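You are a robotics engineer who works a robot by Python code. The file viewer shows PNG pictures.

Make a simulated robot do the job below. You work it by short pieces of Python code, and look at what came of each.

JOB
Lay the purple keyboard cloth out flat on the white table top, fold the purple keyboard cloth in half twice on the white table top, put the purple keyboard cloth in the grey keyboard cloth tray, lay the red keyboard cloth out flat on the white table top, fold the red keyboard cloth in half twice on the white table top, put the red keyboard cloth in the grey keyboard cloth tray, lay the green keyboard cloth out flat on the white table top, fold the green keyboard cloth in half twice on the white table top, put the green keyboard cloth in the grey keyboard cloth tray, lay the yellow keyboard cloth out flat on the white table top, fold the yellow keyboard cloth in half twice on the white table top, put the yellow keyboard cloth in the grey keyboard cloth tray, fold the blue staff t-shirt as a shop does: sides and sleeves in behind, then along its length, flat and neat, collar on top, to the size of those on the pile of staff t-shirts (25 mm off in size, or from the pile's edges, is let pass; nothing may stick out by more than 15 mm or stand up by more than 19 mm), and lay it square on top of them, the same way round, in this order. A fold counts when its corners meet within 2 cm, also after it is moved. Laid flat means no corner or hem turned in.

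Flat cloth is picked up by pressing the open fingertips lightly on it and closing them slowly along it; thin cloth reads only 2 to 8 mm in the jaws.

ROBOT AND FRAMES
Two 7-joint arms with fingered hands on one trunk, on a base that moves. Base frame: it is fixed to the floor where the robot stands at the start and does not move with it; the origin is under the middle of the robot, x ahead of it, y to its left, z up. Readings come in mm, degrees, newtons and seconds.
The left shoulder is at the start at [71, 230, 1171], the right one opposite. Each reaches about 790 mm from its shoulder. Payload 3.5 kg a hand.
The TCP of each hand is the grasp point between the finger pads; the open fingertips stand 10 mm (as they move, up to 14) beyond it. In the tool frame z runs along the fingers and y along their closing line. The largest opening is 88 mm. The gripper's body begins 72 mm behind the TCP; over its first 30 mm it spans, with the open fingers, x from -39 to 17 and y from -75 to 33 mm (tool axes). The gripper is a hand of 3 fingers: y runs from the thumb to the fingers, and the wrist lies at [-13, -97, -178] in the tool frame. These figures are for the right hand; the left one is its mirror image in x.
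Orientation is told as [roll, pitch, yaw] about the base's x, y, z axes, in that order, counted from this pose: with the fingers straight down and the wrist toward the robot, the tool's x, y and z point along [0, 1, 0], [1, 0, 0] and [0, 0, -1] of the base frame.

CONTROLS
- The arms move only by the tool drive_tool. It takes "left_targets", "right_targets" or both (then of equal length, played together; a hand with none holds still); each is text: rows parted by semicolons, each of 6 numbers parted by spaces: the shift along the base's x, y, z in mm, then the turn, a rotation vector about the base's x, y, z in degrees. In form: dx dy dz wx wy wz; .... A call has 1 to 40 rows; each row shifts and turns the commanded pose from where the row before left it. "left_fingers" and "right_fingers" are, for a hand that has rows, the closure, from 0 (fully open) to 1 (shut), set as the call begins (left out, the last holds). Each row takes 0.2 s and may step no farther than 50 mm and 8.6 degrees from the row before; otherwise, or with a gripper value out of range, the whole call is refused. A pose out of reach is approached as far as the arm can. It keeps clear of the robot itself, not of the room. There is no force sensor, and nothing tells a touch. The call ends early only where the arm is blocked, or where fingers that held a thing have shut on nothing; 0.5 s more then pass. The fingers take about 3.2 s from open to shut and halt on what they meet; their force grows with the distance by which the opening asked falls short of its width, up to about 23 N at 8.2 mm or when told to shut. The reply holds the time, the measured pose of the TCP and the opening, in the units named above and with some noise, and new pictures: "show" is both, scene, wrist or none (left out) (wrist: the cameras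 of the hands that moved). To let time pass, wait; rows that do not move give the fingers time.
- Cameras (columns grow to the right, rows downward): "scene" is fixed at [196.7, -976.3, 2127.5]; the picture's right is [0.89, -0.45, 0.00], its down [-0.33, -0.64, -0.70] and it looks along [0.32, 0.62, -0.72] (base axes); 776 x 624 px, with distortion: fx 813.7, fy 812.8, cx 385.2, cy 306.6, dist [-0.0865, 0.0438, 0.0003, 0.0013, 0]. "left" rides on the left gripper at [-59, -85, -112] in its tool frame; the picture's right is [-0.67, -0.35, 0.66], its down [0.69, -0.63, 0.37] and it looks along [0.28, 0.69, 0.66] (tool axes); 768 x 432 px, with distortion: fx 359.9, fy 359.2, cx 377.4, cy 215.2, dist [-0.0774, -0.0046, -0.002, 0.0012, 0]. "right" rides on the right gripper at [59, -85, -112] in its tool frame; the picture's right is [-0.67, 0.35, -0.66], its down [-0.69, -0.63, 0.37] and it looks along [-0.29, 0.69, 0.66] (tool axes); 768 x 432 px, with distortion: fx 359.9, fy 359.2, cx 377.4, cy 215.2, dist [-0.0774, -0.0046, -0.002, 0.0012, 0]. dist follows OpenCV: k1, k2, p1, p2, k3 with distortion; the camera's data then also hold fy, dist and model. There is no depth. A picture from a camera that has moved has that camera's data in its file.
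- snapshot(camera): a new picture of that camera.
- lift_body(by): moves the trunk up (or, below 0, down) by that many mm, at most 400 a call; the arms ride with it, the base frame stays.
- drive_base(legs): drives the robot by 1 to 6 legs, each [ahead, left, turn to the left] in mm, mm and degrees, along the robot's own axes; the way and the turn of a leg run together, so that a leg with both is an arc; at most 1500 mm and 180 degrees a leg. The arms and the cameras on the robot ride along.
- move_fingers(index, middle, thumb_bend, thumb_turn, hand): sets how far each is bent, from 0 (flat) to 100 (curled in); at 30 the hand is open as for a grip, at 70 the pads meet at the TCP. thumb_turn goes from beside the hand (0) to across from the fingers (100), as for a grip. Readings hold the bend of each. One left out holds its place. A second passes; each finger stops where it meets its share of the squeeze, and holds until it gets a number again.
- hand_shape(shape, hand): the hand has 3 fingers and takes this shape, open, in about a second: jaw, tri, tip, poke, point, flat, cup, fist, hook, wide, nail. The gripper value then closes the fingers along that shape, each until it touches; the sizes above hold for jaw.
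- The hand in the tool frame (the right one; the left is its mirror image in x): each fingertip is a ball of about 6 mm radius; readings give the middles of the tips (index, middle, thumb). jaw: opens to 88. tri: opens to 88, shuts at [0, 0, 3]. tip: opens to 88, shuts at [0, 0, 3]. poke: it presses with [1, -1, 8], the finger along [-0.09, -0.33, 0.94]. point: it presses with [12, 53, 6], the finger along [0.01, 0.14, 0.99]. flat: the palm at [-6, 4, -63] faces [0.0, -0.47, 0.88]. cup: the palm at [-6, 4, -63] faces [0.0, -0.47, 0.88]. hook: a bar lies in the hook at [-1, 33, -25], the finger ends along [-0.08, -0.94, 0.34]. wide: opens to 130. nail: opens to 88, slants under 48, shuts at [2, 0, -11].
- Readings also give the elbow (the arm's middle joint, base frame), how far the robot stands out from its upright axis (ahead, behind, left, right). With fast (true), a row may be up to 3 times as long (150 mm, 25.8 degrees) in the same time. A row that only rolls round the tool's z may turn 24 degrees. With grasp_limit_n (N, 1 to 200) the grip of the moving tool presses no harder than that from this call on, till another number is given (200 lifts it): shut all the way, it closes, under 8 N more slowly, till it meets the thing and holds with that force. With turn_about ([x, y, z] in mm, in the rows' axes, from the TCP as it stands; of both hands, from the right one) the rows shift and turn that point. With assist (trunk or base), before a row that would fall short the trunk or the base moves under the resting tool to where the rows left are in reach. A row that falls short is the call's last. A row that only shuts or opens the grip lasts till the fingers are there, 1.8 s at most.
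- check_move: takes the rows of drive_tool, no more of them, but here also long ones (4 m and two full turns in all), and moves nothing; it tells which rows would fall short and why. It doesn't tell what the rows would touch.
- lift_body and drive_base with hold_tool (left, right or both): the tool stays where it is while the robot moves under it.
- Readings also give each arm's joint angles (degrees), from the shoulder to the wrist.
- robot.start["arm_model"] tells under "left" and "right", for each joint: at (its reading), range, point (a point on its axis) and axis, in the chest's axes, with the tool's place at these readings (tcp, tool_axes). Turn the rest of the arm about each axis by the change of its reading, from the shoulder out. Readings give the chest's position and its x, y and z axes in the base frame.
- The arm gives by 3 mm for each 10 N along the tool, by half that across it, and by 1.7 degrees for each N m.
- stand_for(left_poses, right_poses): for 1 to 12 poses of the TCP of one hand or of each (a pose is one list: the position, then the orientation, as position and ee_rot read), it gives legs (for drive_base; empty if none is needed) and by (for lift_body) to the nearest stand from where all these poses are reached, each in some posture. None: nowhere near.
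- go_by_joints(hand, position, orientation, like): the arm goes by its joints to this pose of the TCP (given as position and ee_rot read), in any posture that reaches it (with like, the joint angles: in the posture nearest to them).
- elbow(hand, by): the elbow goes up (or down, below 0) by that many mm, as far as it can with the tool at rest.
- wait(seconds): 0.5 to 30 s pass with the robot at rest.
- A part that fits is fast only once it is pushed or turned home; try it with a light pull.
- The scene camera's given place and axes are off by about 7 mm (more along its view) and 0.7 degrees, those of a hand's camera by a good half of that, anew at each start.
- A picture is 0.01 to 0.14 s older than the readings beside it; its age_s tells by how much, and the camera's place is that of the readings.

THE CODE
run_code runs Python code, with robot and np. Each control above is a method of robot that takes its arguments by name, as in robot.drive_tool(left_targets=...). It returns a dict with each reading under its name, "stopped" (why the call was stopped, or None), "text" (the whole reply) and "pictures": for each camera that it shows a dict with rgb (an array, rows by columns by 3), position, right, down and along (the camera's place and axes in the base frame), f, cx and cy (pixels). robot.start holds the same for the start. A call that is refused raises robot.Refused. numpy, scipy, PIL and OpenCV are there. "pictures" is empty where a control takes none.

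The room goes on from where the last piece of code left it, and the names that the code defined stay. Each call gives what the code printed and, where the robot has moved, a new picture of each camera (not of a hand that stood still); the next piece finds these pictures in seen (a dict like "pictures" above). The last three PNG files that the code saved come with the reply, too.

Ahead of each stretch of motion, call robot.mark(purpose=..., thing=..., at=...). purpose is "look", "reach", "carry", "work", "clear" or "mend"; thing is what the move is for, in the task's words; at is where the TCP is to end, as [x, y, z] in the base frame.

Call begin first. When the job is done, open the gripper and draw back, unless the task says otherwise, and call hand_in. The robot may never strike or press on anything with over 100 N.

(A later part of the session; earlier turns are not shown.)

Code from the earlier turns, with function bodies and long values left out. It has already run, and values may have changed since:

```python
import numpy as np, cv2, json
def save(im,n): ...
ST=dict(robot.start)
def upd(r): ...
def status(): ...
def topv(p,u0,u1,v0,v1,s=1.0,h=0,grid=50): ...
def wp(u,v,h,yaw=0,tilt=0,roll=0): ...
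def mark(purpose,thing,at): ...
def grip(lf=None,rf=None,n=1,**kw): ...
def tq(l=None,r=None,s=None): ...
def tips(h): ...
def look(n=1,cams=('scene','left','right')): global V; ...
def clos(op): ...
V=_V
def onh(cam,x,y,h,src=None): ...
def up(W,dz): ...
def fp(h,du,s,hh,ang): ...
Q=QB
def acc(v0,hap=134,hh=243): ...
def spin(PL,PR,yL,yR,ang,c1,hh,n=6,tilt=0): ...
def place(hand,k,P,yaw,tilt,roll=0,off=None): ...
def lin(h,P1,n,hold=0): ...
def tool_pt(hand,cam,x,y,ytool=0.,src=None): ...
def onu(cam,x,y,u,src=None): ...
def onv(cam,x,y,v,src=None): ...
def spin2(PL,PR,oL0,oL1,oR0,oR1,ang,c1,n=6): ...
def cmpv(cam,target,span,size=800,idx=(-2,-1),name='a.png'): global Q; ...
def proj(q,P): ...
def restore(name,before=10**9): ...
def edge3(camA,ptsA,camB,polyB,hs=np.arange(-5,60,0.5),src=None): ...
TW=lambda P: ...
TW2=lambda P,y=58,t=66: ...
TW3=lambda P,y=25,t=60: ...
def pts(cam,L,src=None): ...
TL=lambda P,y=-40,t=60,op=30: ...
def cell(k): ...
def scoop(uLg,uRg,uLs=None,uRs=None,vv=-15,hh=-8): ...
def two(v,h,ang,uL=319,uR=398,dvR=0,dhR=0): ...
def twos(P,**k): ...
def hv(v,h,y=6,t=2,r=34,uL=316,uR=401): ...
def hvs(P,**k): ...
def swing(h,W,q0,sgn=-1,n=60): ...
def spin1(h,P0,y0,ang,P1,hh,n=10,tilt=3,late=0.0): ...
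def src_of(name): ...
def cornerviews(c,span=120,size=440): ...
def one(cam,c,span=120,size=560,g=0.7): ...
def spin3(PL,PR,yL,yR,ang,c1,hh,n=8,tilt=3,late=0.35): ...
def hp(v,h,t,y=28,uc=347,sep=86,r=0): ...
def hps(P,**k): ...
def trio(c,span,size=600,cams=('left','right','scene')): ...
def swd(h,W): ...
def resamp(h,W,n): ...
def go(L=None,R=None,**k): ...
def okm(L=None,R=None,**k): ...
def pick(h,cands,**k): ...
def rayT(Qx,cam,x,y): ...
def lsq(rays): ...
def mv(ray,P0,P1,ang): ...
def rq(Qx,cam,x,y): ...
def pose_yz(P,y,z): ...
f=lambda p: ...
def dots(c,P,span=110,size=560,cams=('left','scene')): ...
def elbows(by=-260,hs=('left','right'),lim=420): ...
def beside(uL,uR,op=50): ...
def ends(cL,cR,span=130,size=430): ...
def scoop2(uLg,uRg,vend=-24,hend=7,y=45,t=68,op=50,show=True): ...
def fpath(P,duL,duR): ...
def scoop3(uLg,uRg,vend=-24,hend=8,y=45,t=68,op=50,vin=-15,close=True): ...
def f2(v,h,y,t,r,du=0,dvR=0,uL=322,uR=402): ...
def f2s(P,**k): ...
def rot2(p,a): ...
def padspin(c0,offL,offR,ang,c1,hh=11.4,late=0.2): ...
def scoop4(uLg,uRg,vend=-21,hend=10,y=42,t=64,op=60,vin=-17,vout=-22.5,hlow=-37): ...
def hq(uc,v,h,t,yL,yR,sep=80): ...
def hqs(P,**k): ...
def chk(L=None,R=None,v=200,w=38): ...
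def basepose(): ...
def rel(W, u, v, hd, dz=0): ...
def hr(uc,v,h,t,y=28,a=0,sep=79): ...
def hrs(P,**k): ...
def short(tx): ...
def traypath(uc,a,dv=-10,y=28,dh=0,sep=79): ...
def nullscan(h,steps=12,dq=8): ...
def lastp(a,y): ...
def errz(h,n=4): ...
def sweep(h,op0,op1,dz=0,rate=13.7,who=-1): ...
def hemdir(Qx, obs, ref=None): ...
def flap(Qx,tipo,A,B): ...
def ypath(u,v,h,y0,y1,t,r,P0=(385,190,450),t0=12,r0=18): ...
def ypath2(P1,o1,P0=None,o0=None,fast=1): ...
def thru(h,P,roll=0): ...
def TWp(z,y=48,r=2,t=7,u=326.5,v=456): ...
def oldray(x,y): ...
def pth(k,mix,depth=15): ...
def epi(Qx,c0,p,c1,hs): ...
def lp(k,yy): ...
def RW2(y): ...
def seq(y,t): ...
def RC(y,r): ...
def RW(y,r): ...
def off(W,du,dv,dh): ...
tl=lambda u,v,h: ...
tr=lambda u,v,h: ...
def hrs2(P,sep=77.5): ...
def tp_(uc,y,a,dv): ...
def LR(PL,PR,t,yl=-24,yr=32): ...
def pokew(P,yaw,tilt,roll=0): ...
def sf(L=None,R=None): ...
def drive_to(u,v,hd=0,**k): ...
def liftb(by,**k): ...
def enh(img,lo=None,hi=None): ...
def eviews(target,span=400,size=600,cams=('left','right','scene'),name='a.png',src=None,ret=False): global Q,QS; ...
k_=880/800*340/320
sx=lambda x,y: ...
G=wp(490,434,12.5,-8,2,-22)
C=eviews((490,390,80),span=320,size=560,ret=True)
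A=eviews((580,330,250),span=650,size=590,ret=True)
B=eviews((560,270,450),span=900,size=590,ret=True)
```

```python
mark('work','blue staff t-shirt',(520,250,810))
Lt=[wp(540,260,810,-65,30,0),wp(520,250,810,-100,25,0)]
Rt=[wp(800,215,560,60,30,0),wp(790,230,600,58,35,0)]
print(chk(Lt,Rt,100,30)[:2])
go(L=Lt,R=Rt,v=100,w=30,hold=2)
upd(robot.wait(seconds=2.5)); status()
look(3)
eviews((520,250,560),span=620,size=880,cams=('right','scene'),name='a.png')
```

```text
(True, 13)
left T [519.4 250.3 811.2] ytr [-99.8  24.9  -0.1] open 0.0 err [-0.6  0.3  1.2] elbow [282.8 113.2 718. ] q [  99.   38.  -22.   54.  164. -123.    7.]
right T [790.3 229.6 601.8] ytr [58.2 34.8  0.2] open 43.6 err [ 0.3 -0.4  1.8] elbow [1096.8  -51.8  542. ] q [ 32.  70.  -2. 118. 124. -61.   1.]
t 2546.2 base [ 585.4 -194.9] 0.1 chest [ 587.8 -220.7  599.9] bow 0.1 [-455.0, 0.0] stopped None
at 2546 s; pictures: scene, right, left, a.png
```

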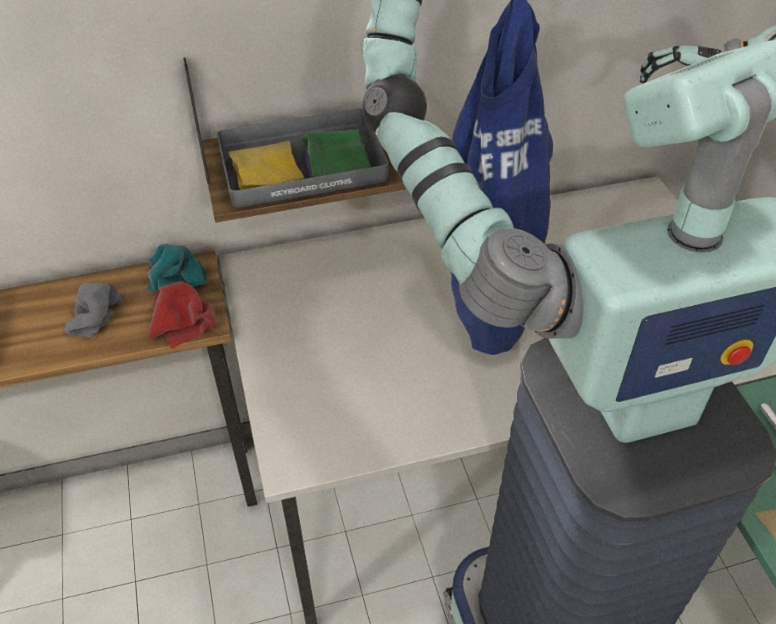

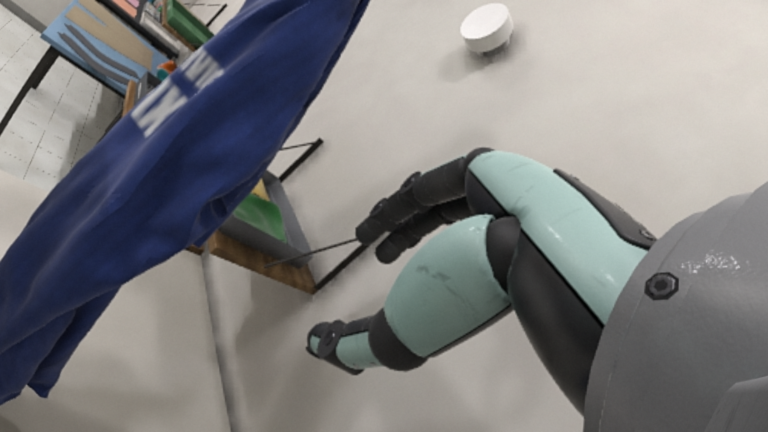

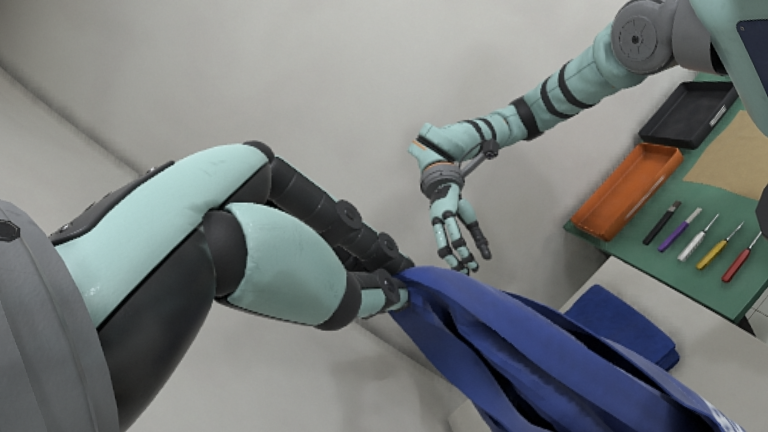

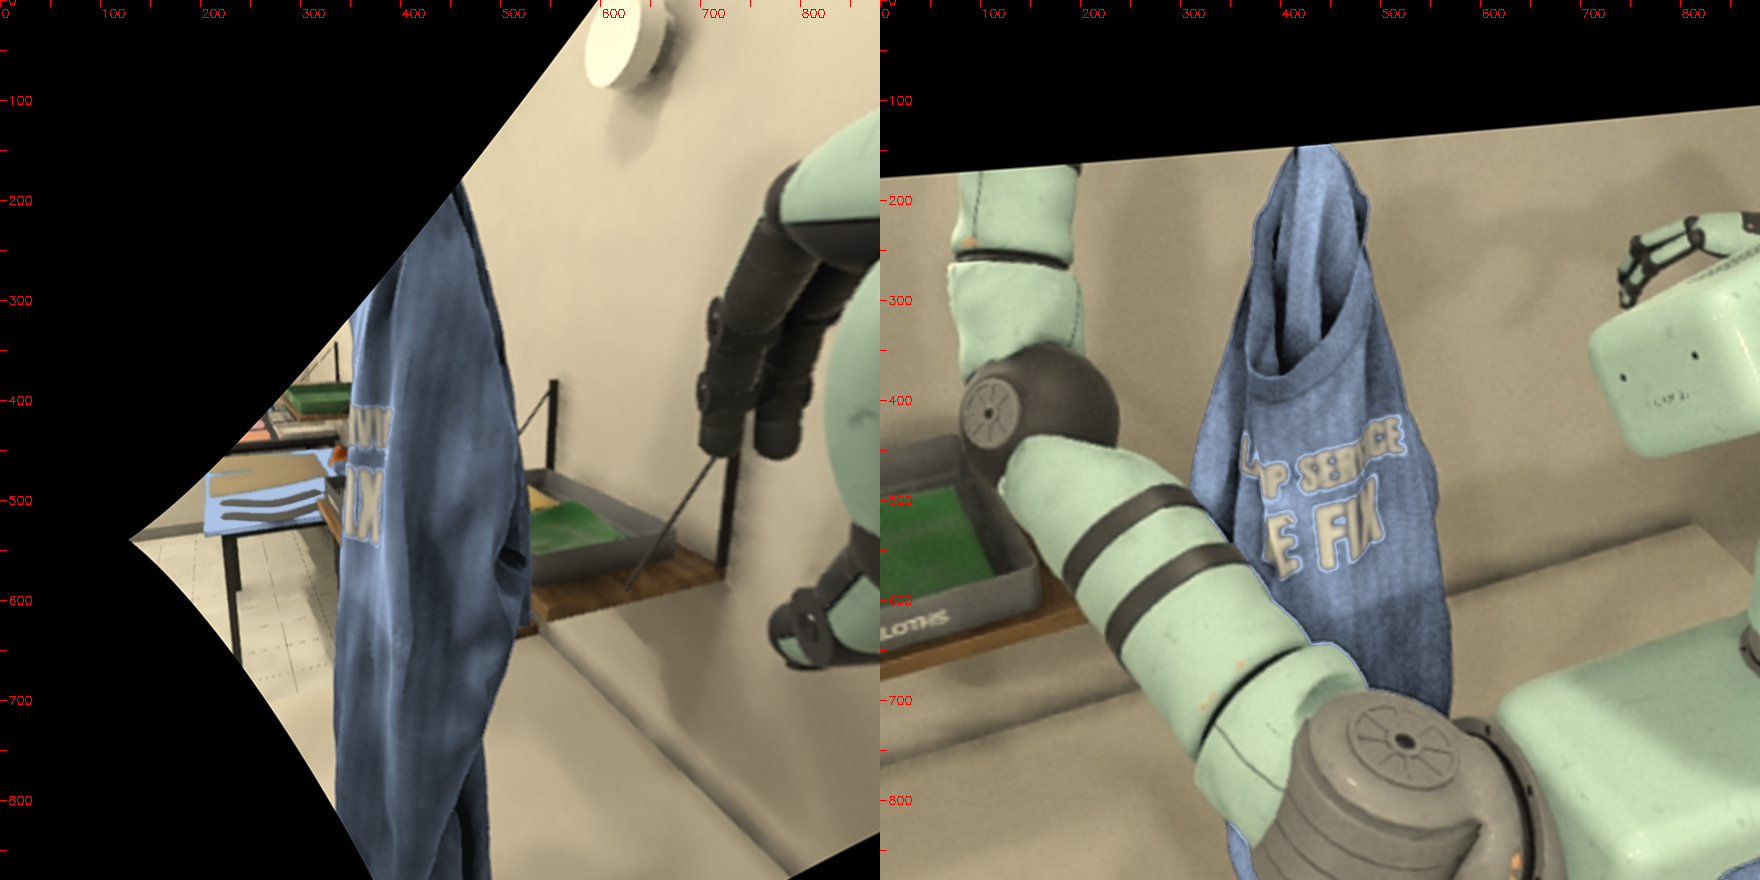

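```python
mark('work','blue staff t-shirt',(770,290,40))
Lt=[wp(400,250,810,-60,30,0),wp(220,245,808,-22,35,0),wp(90,240,805,5,38,0)]
Rt=[wp(820,250,590,50,20,0),wp(850,290,570,42,10,0),wp(880,320,550,35,0,0)]
print(chk(Lt,Rt,130,30)[:2])
go(L=Lt,R=Rt,v=130,w=30,hold=2)
upd(robot.wait(seconds=2.0))
look(1); A=eviews((100,240,420),span=950,size=590,ret=True)
Lt=[wp(105,242,745,5,36,-3),wp(170,246,670,5,34,-8),wp(290,255,560,3,30,-14)]
go(L=Lt,v=130,w=30)
liftb(-187,hold_tool='left')
status()
look(1); B=eviews((200,250,250),span=850,size=590,ret=True)
save(np.vstack([A,B]),'a.png')
```

```text
(True, 20)
left T [288.9 253.8 562.5] ytr [  2.8  30.1 -13.9] open 0.0 err [0. 0. 0.] elbow [ 74.9 -16.  450. ] q [  59.   82.    5.  120.  106. -102.   82.]
right T [880.4 319.7 365.8] ytr [35.3  0.2 -0.1] open 43.6 err [0. 0. 0.] elbow [1085.4   12.2  448. ] q [ 66.  81. -36. 101. 121. -85.  26.]
t 2561.8 base [ 585.4 -194.9] 0.1 chest [ 586.5 -193.5  413.2] bow 5.4 [-268.0, 187.0] stopped None
at 2562 s; pictures: scene, right, left, a.png
```

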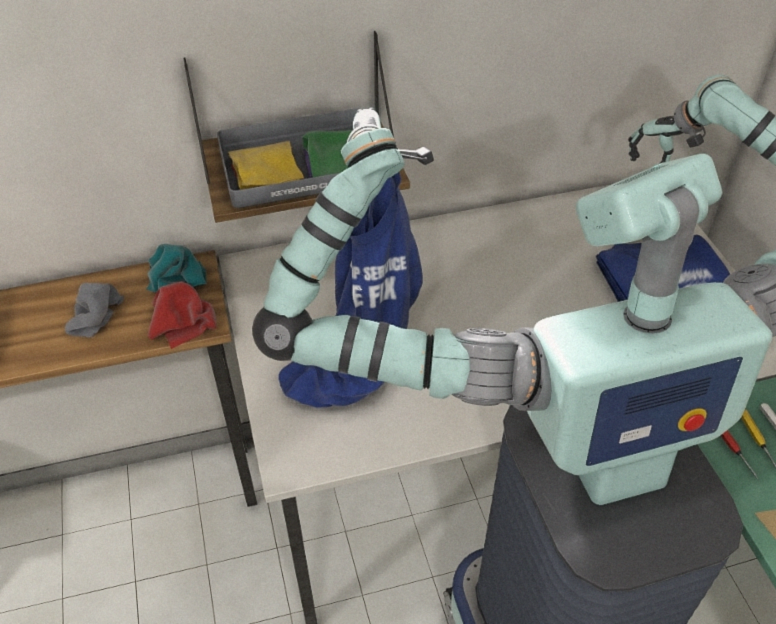

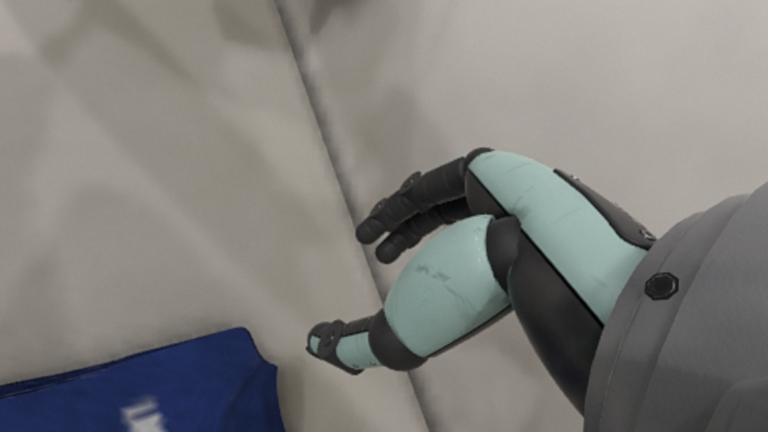

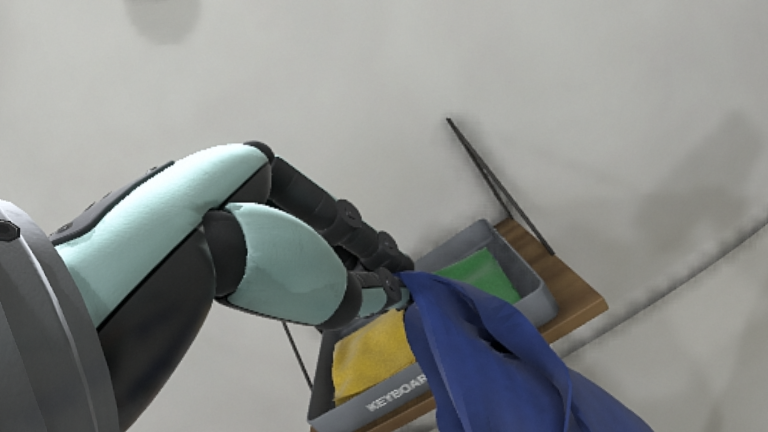

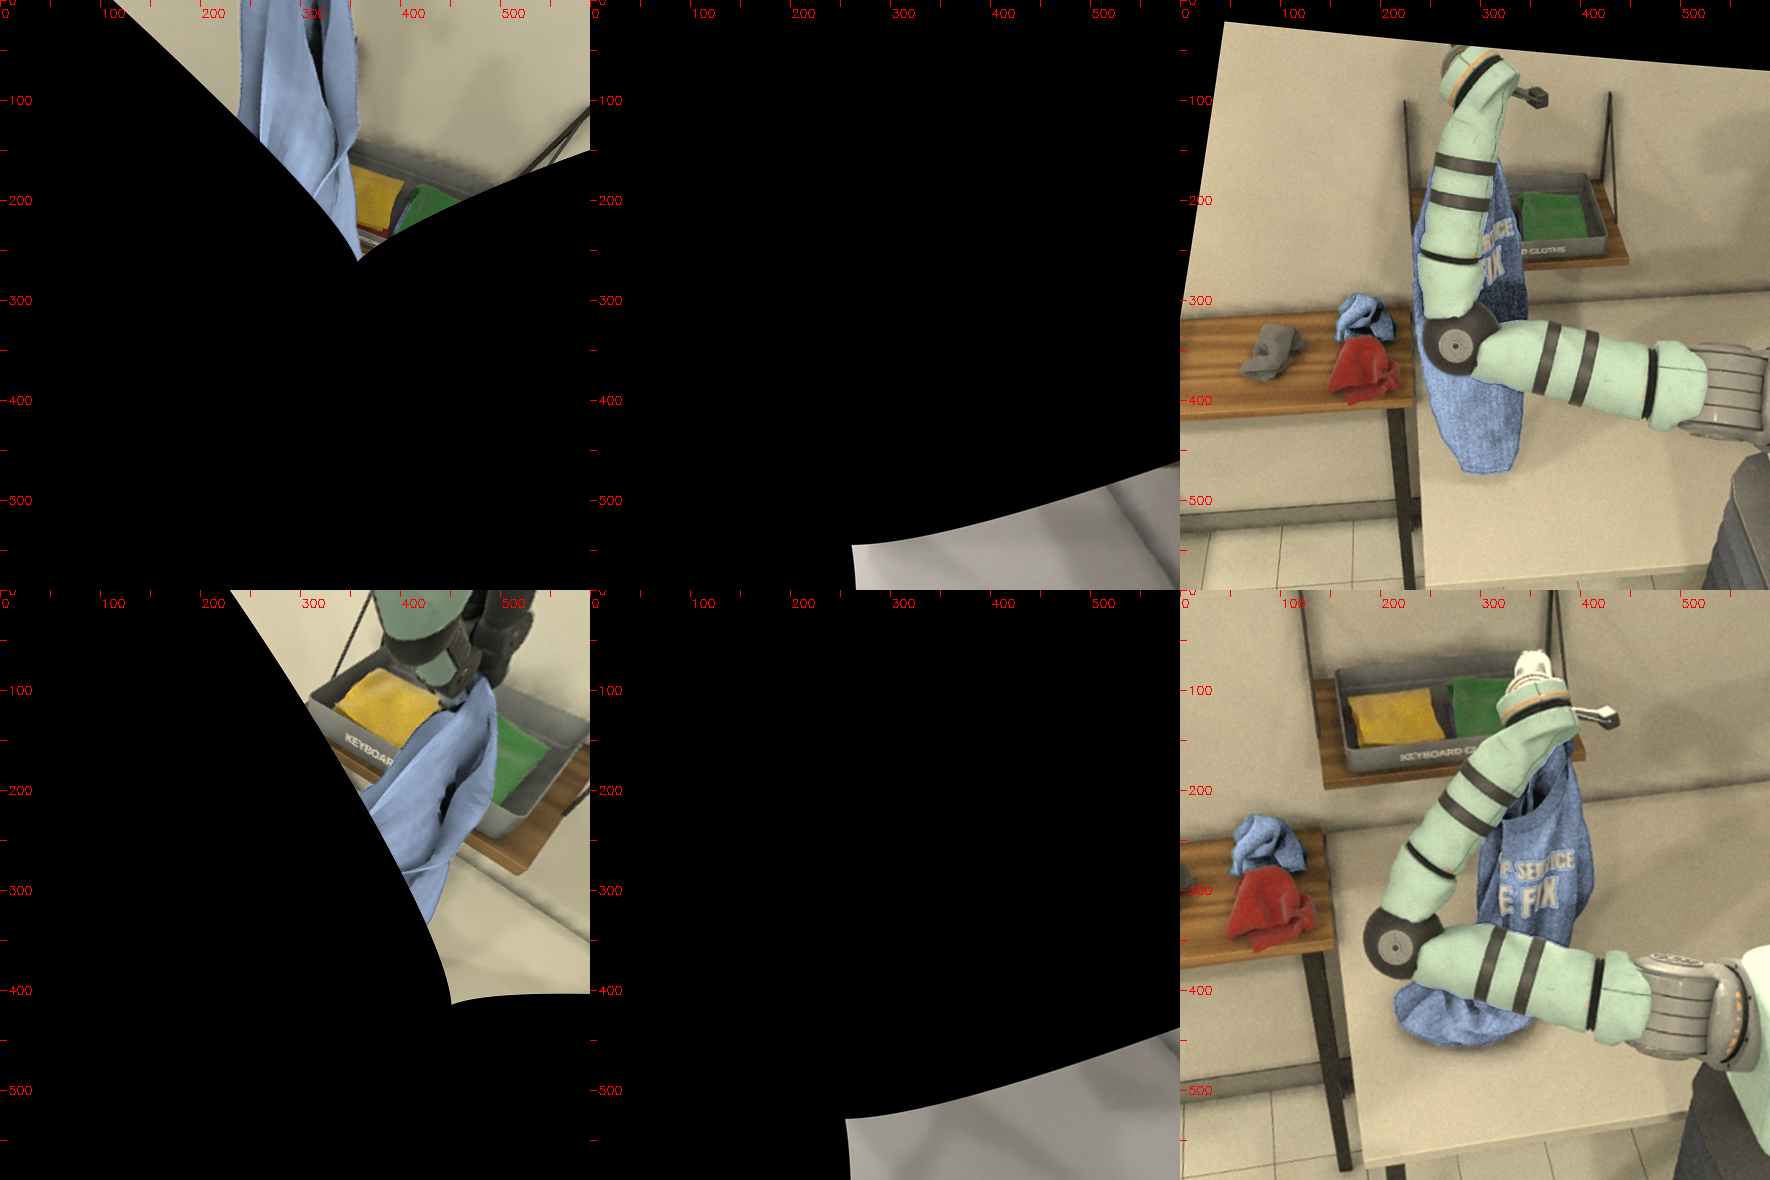

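```python
mark('mend','blue staff t-shirt',(200,230,790))
Lt=[wp(250,240,680,15,38,-6),wp(200,225,795,30,45,0)]
Rt=[wp(780,280,420,55,15,0),wp(660,250,480,72,30,0)]
print(chk(Lt,Rt,130,30))
go(L=Lt,R=Rt,v=130,w=30,hold=1)
ims=[]
for i in range(8):
    look(1,cams=('right','scene')); 
    a=eviews((200,225,420),span=900,size=440,cams=('right',),ret=True)[:,110:330]
    b=eviews((200,225,420),span=900,size=440,cams=('scene',),ret=True)[:,110:330]
    ims.append(np.vstack([a,b])); print(ST['time'],end=' ')
    if i<7: upd(robot.wait(seconds=0.8))
save(np.hstack(ims),'a.png'); status()
```

```text
(True, 12, 'every row is in reach\nleft fingertips at the last pose, as now bent (base frame): [[604.0, 32.0, 1574.0], [592.0, 20.0, 1570.0], [600.0, 23.0, 1568.0]]\nright fingertips at the last pose, as now bent (base frame): [[1028.0, -37.0, 1270.0], [1036.0, -25.0, 1270.0], [1075.0, -58.0, 1243.0]]')
2565.6 2566.8 2568.1 2569.3 2570.1 2570.9 2571.7 2572.5 left T [199.9 225.7 794.4] ytr [30.4 44.9 -0.3] open 0.0 err [-0.1  0.7 -0.6] elbow [155.2  20.2 600. ] q [ 120.   74.  -32.   88.   93. -143.   87.]
right T [659.7 250.2 479.1] ytr [71.6 30.   0.6] open 43.6 err [-0.3  0.2 -0.9] elbow [1029.1   86.3  420. ] q [ 72.  62. -26. 111. 126. -68.  13.]
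t 2572.5 base [ 585.4 -194.9] 0.1 chest [ 586.2 -192.4  411.5] bow 5.5 [-268.0, 187.0] stopped None
at 2573 s; pictures: scene, right, left, a.png
```

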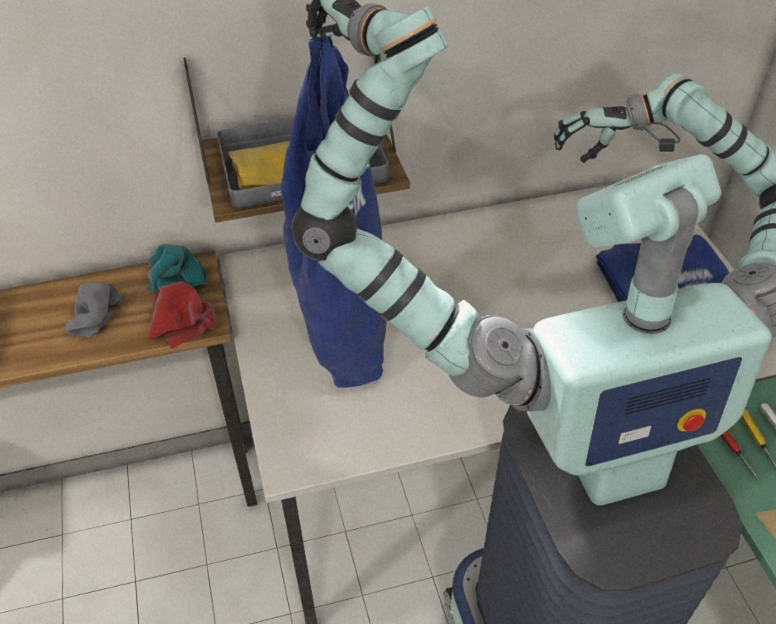

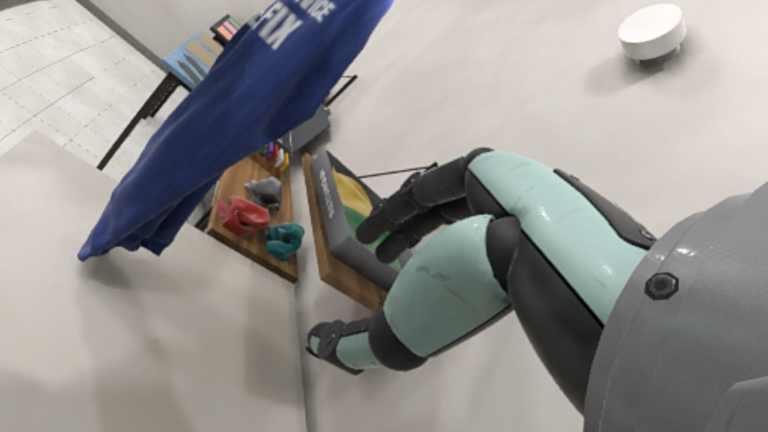

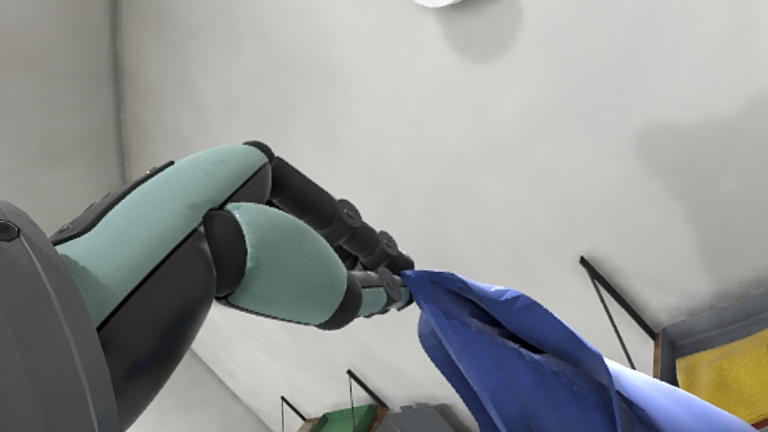

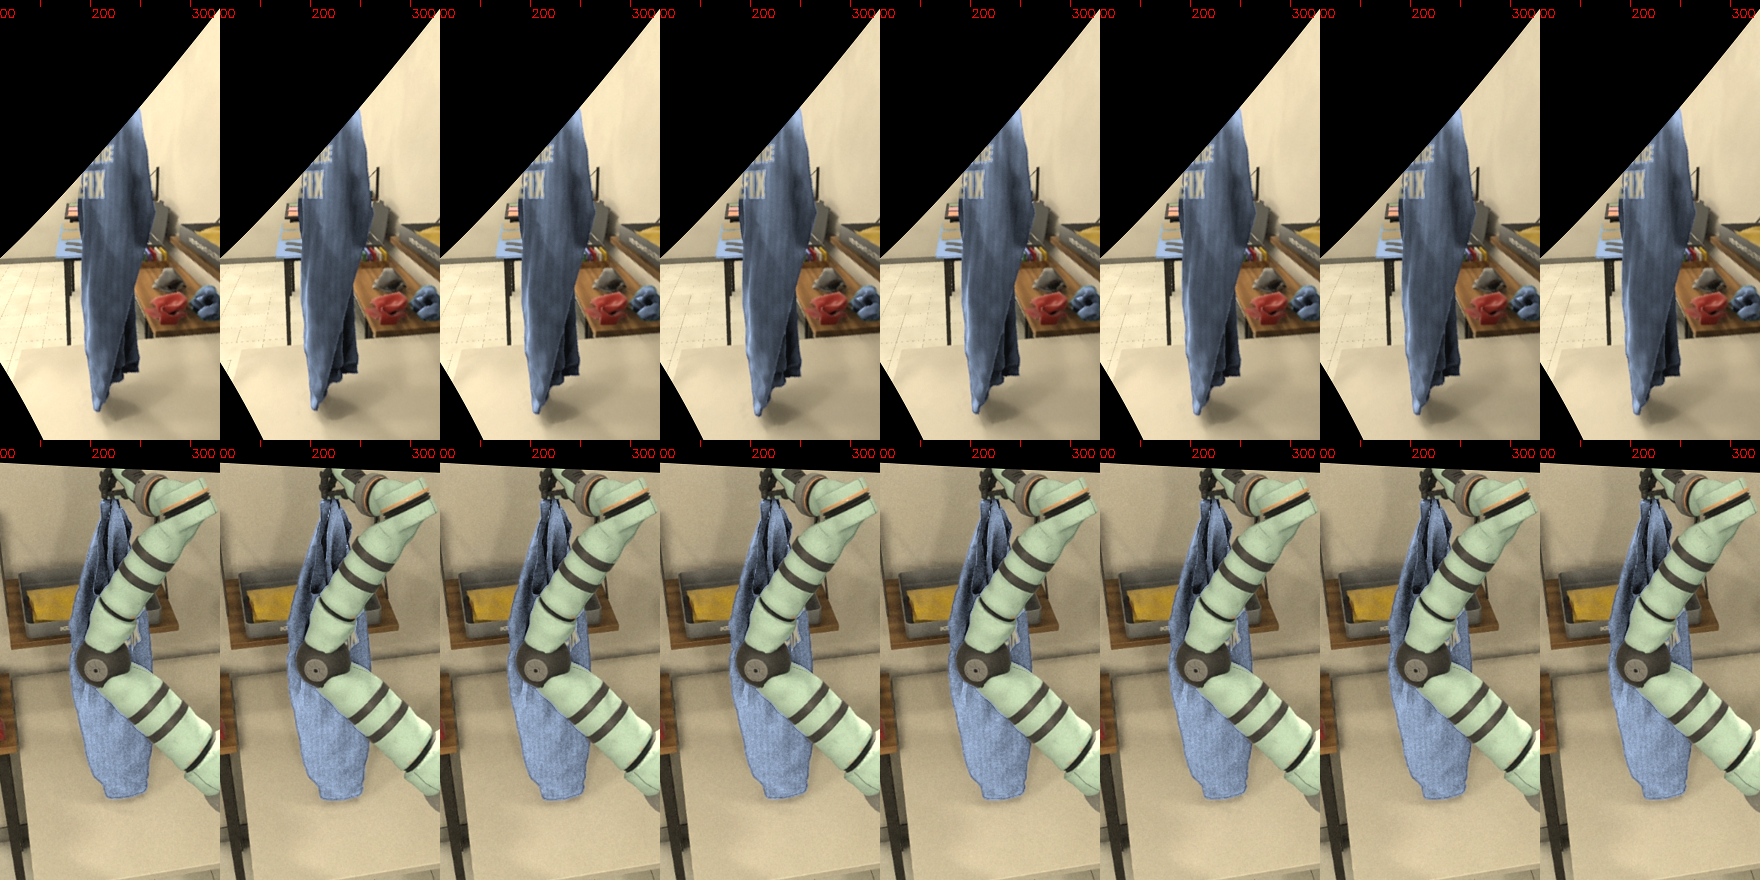

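```python
mark('work','blue staff t-shirt',(520,250,810))
go(R=[wp(800,230,450,68,30,0)],v=170)
liftb(187,hold_tool='left')
Lt=[wp(300,235,805,-10,35,0),wp(410,245,810,-50,25,0),wp(520,250,810,-90,20,0)]
Rt=[wp(830,225,600,68,30,0),wp(860,220,560,68,30,0),wp(890,220,520,68,30,0)]
print(chk(Lt,Rt,130,30)[:2])
go(L=Lt,R=Rt,v=130,w=30,hold=2)
upd(robot.wait(seconds=1.5)); status()
look(3)
eviews((520,250,440),span=850,size=880,cams=('right','scene'),name='a.png')
```

```text
(True, 22)
left T [519.  249.4 810.5] ytr [-90.1  19.9   0. ] open 0.0 err [-1.  -0.6  0.5] elbow [267.  105.8 724. ] q [ 100.   41.  -26.   61.  156. -117.   12.]
right T [889.1 219.6 520.8] ytr [67.9 30.1  0.2] open 43.6 err [-0.9 -0.4  0.8] elbow [1102.2  -92.6  508. ] q [ 18.  68.   6. 103. 148. -83. -24.]
t 2585.5 base [ 585.4 -194.9] 0.1 chest [ 588.  -220.8  597.6] bow 0.1 [-455.0, 0.0] stopped None
at 2586 s; pictures: scene, right, left, a.png
```

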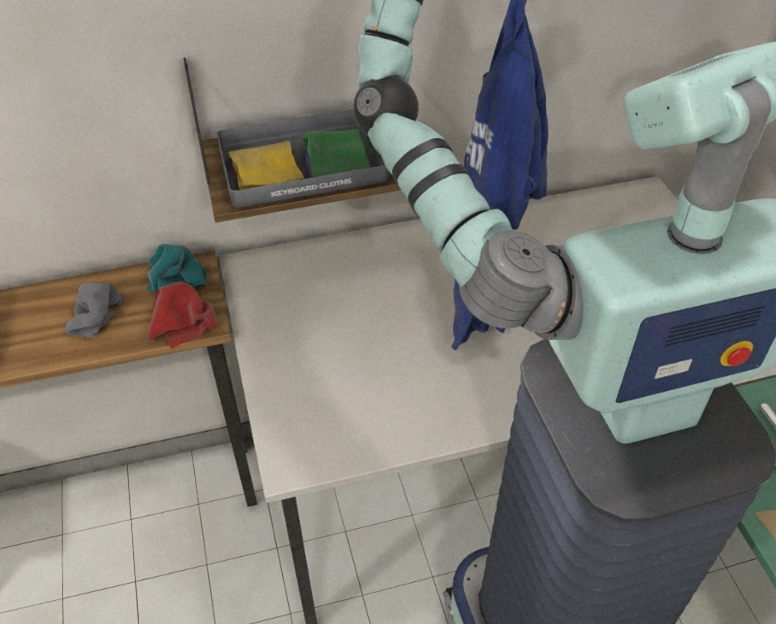

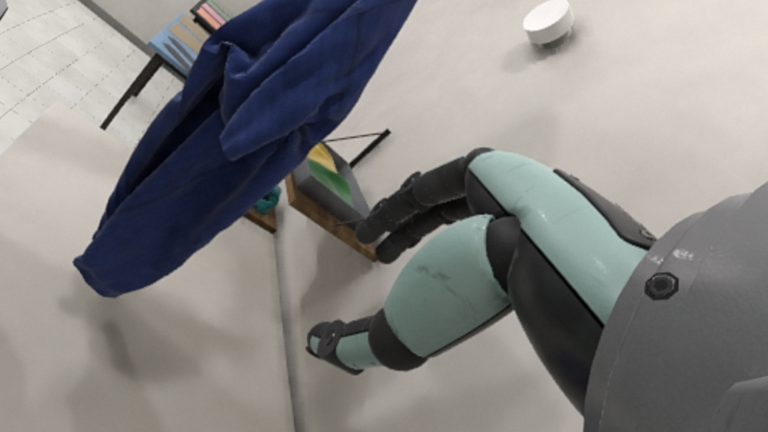

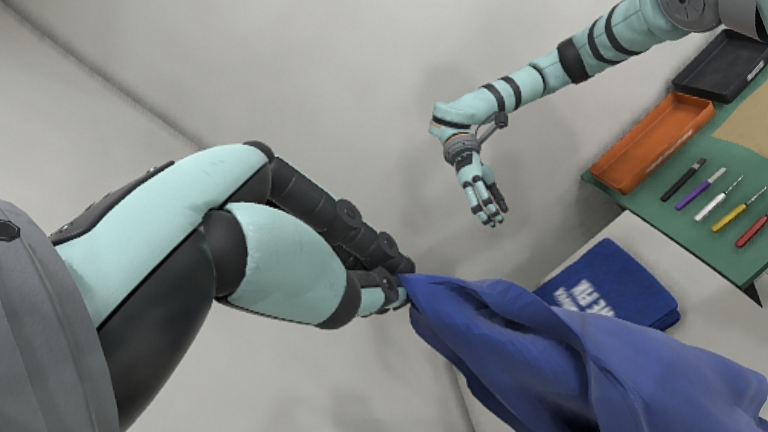

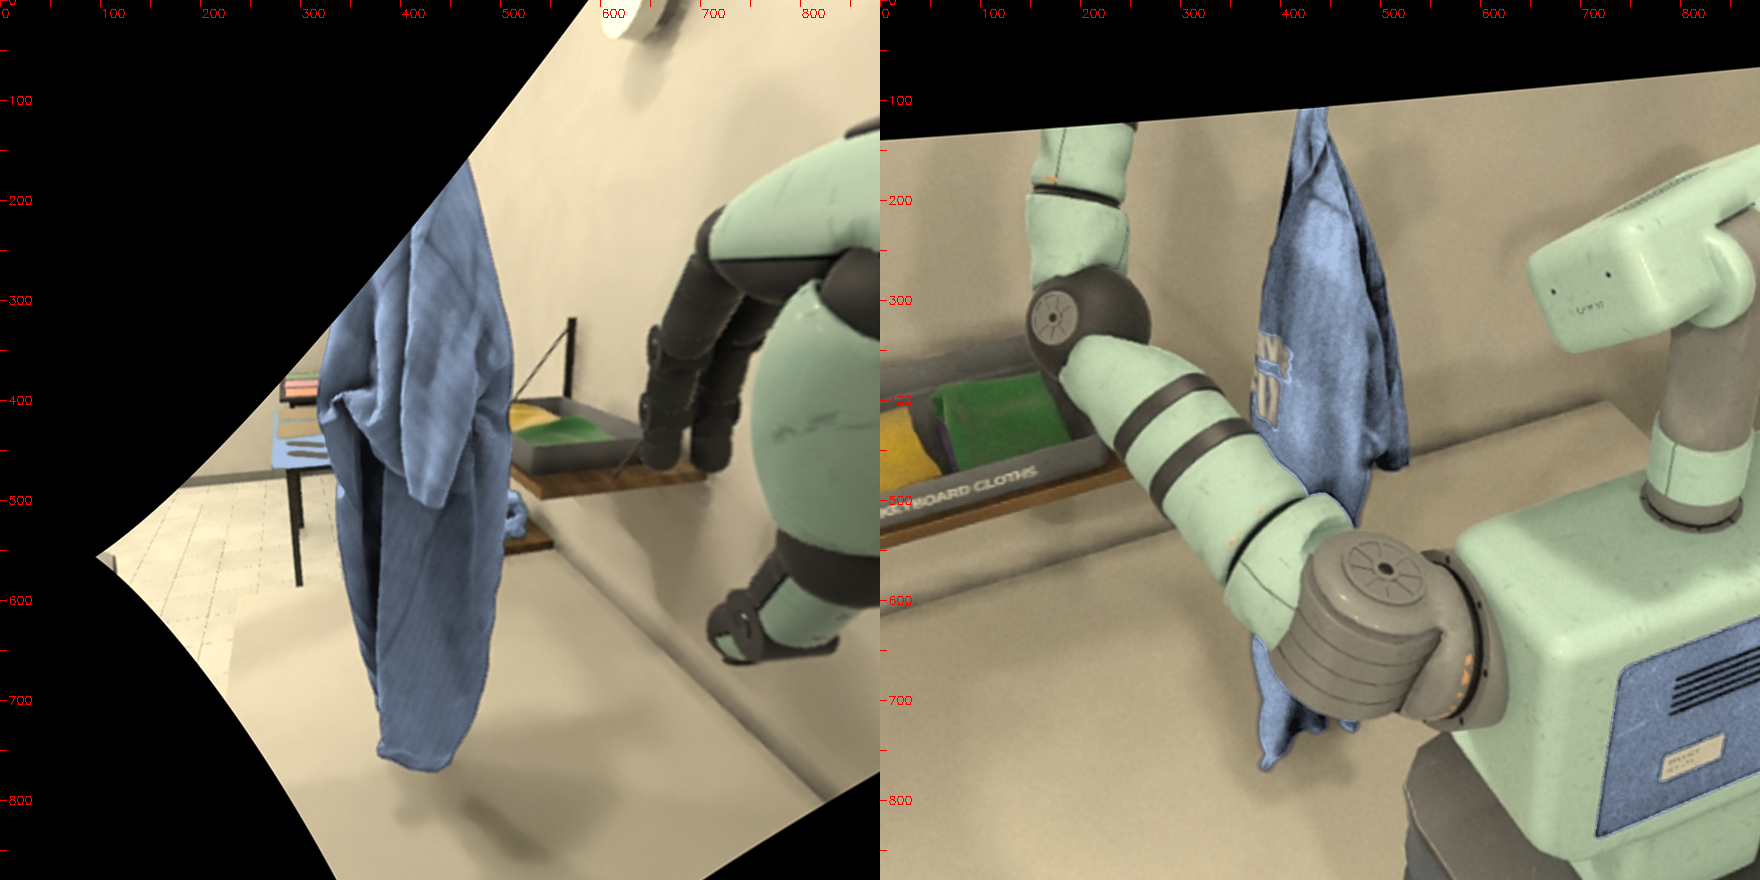

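```python
mark('work','blue staff t-shirt',(75,290,28))
Lt=[wp(640,255,805,-90,25,0),wp(762,258,798,-90,32,0)]
Rt=[wp(960,200,520,55,15,0),wp(1030,200,520,45,0,0)]
go(L=Lt,R=Rt,v=130,w=30,hold=2)
upd(robot.wait(seconds=1.0))
Lt=[wp(748,260,740,-90,32,0),wp(690,266,660,-90,30,0),wp(570,276,530,-85,28,0),wp(455,285,410,-78,26,0)]
go(L=Lt,v=130,w=30)
liftb(-187,hold_tool='left')
look(1); A=eviews((600,280,200),span=800,size=590,ret=True)
drive_to(380,-192,0,hold_tool='left')
status()
look(1); B=eviews((600,280,200),span=800,size=590,ret=True)
save(np.vstack([A,B]),'a.png')
```

```text
left T [453.5 285.7 410.7] ytr [-78.4  26.1   0. ] open 0.0 err [0. 0. 0.] elbow [ 75.3 157.7 365. ] q [ 76.  31. -32.  97. 106. -75.  14.]
right T [821.9 201.2 333.8] ytr [44.8 -0.2 -0. ] open 43.6 err [0. 0. 0.] elbow [ 919.6 -132.8  422. ] q [ -4.  91.  28. 101. 142. -92.  -6.]
t 2604.8 base [ 375.8 -191.1] -0.1 chest [ 379.3 -189.2  411.4] bow 5.6 [-267.0, 187.0] stopped None
at 2605 s; pictures: scene, right, left, a.png
```

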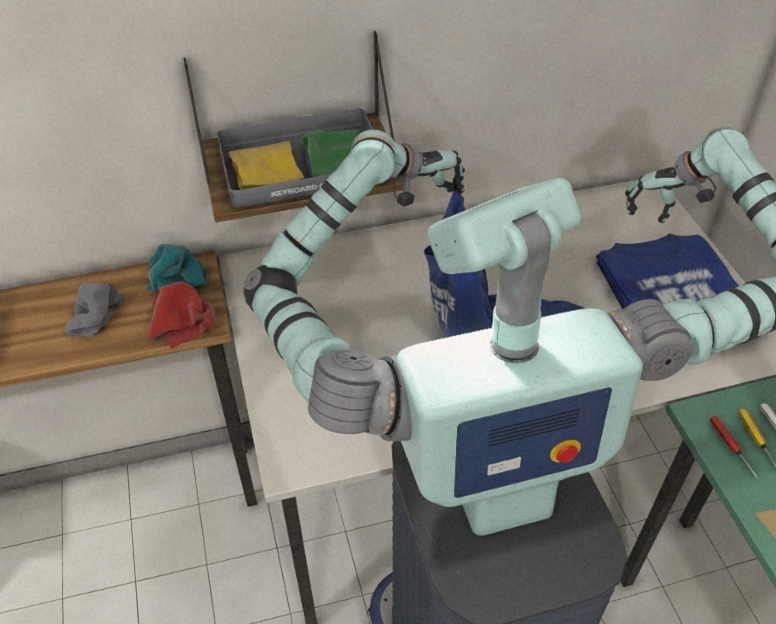

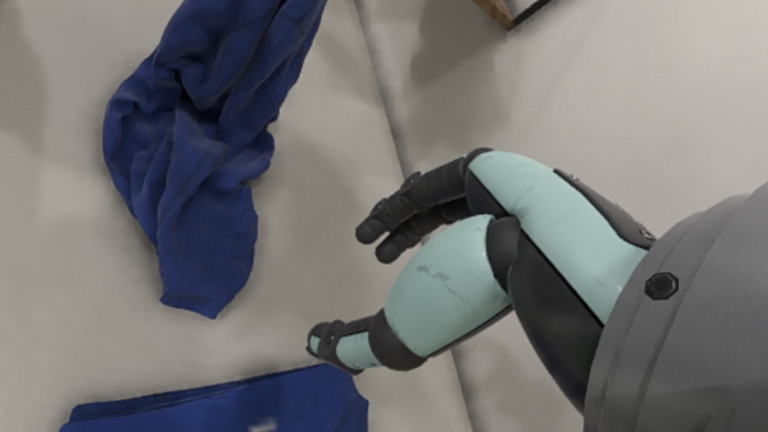

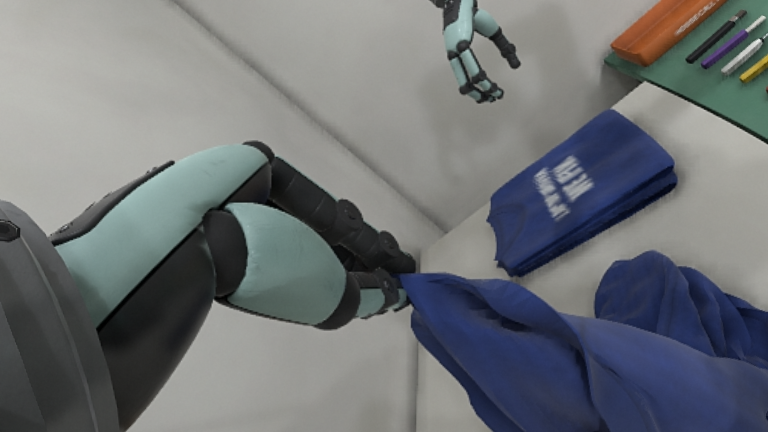

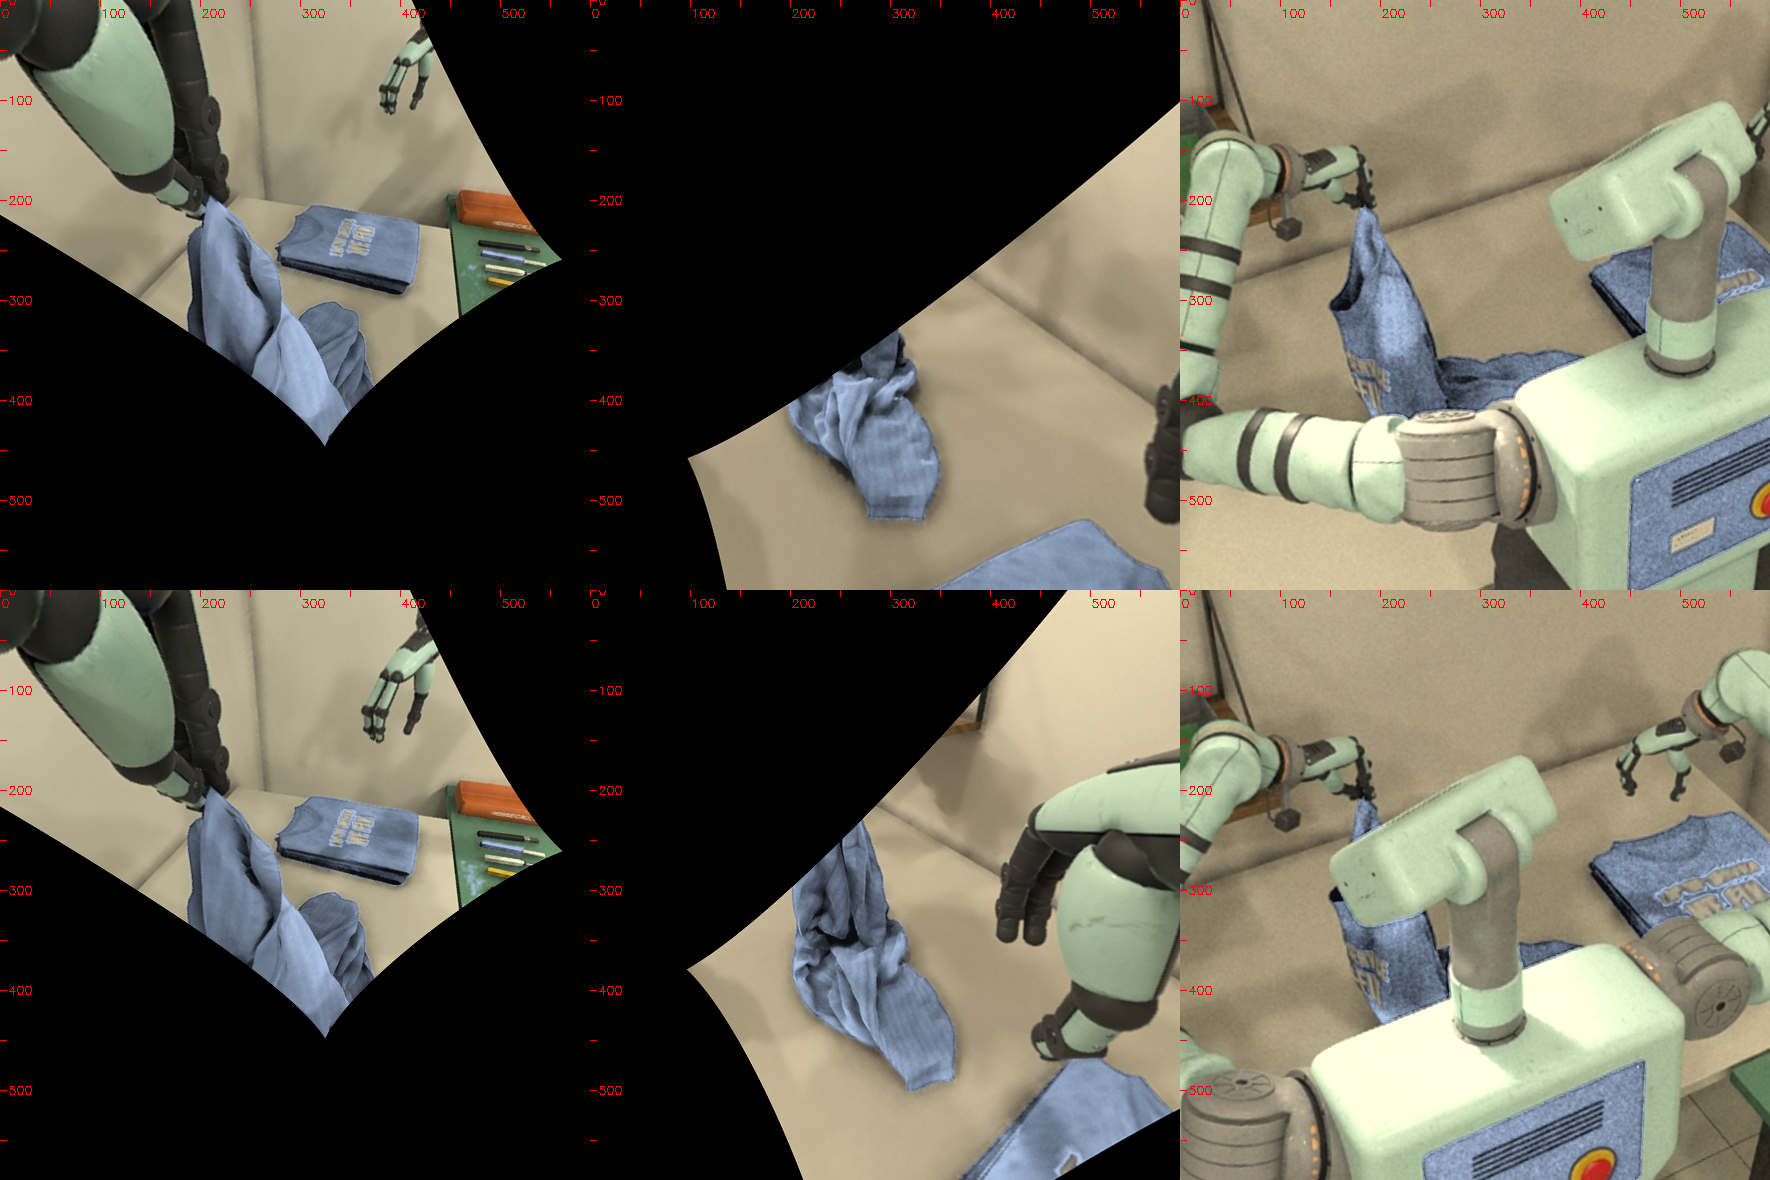

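```python
Lt=[wp(330,288,290,-70,26,0),wp(200,290,160,-60,28,0),wp(100,290,70,-54,30,0),wp(50,290,30,-50,30,0)]
Rt=[wp(780,210,330,48,0,0),wp(720,220,320,52,3,0),wp(660,230,305,55,5,0),wp(620,235,300,58,8,0)]
print(chk(Lt,Rt,130,30)[:2])
go(L=Lt,R=Rt,v=130,w=30,hold=2)
status(); look(3)
def etop(u0,u1,v0,v1,s=1.0,h=0,cams=('left','right','scene'),name='a.png',vert=True,ret=False):
    ims=[]
    for c in cams:
        p=dict(V[c]); p['rgb']=enh(p['rgb']); ims.append(topv(p,u0,u1,v0,v1,s,h))
    im=np.vstack(ims) if vert else np.hstack(ims)
    if ret: return im
    save(im,name)
etop(-20,860,100,480,1.6,20)
```

```text
(True, 23)
left T [ 48.8 289.   30. ] ytr [-50.1  30.    0.1] open 0.0 err [-1.2 -1.   0. ] elbow [-52.5 -95.8 179. ] q [ 10.  40.   1.  80. 122. -65. -61.]
right T [620.  234.9 300. ] ytr [57.8  8.2 -0.1] open 43.6 err [-0.  -0.1  0. ] elbow [901.1 -39.6 391. ] q [ 36.  82. -15. 120. 123. -71.   5.]
t 2611.3 base [ 375.9 -191.2] -0.1 chest [ 377.6 -190.   411.2] bow 5.5 [-267.0, 187.0] stopped None
at 2613 s; pictures: scene, right, left, a.png
```

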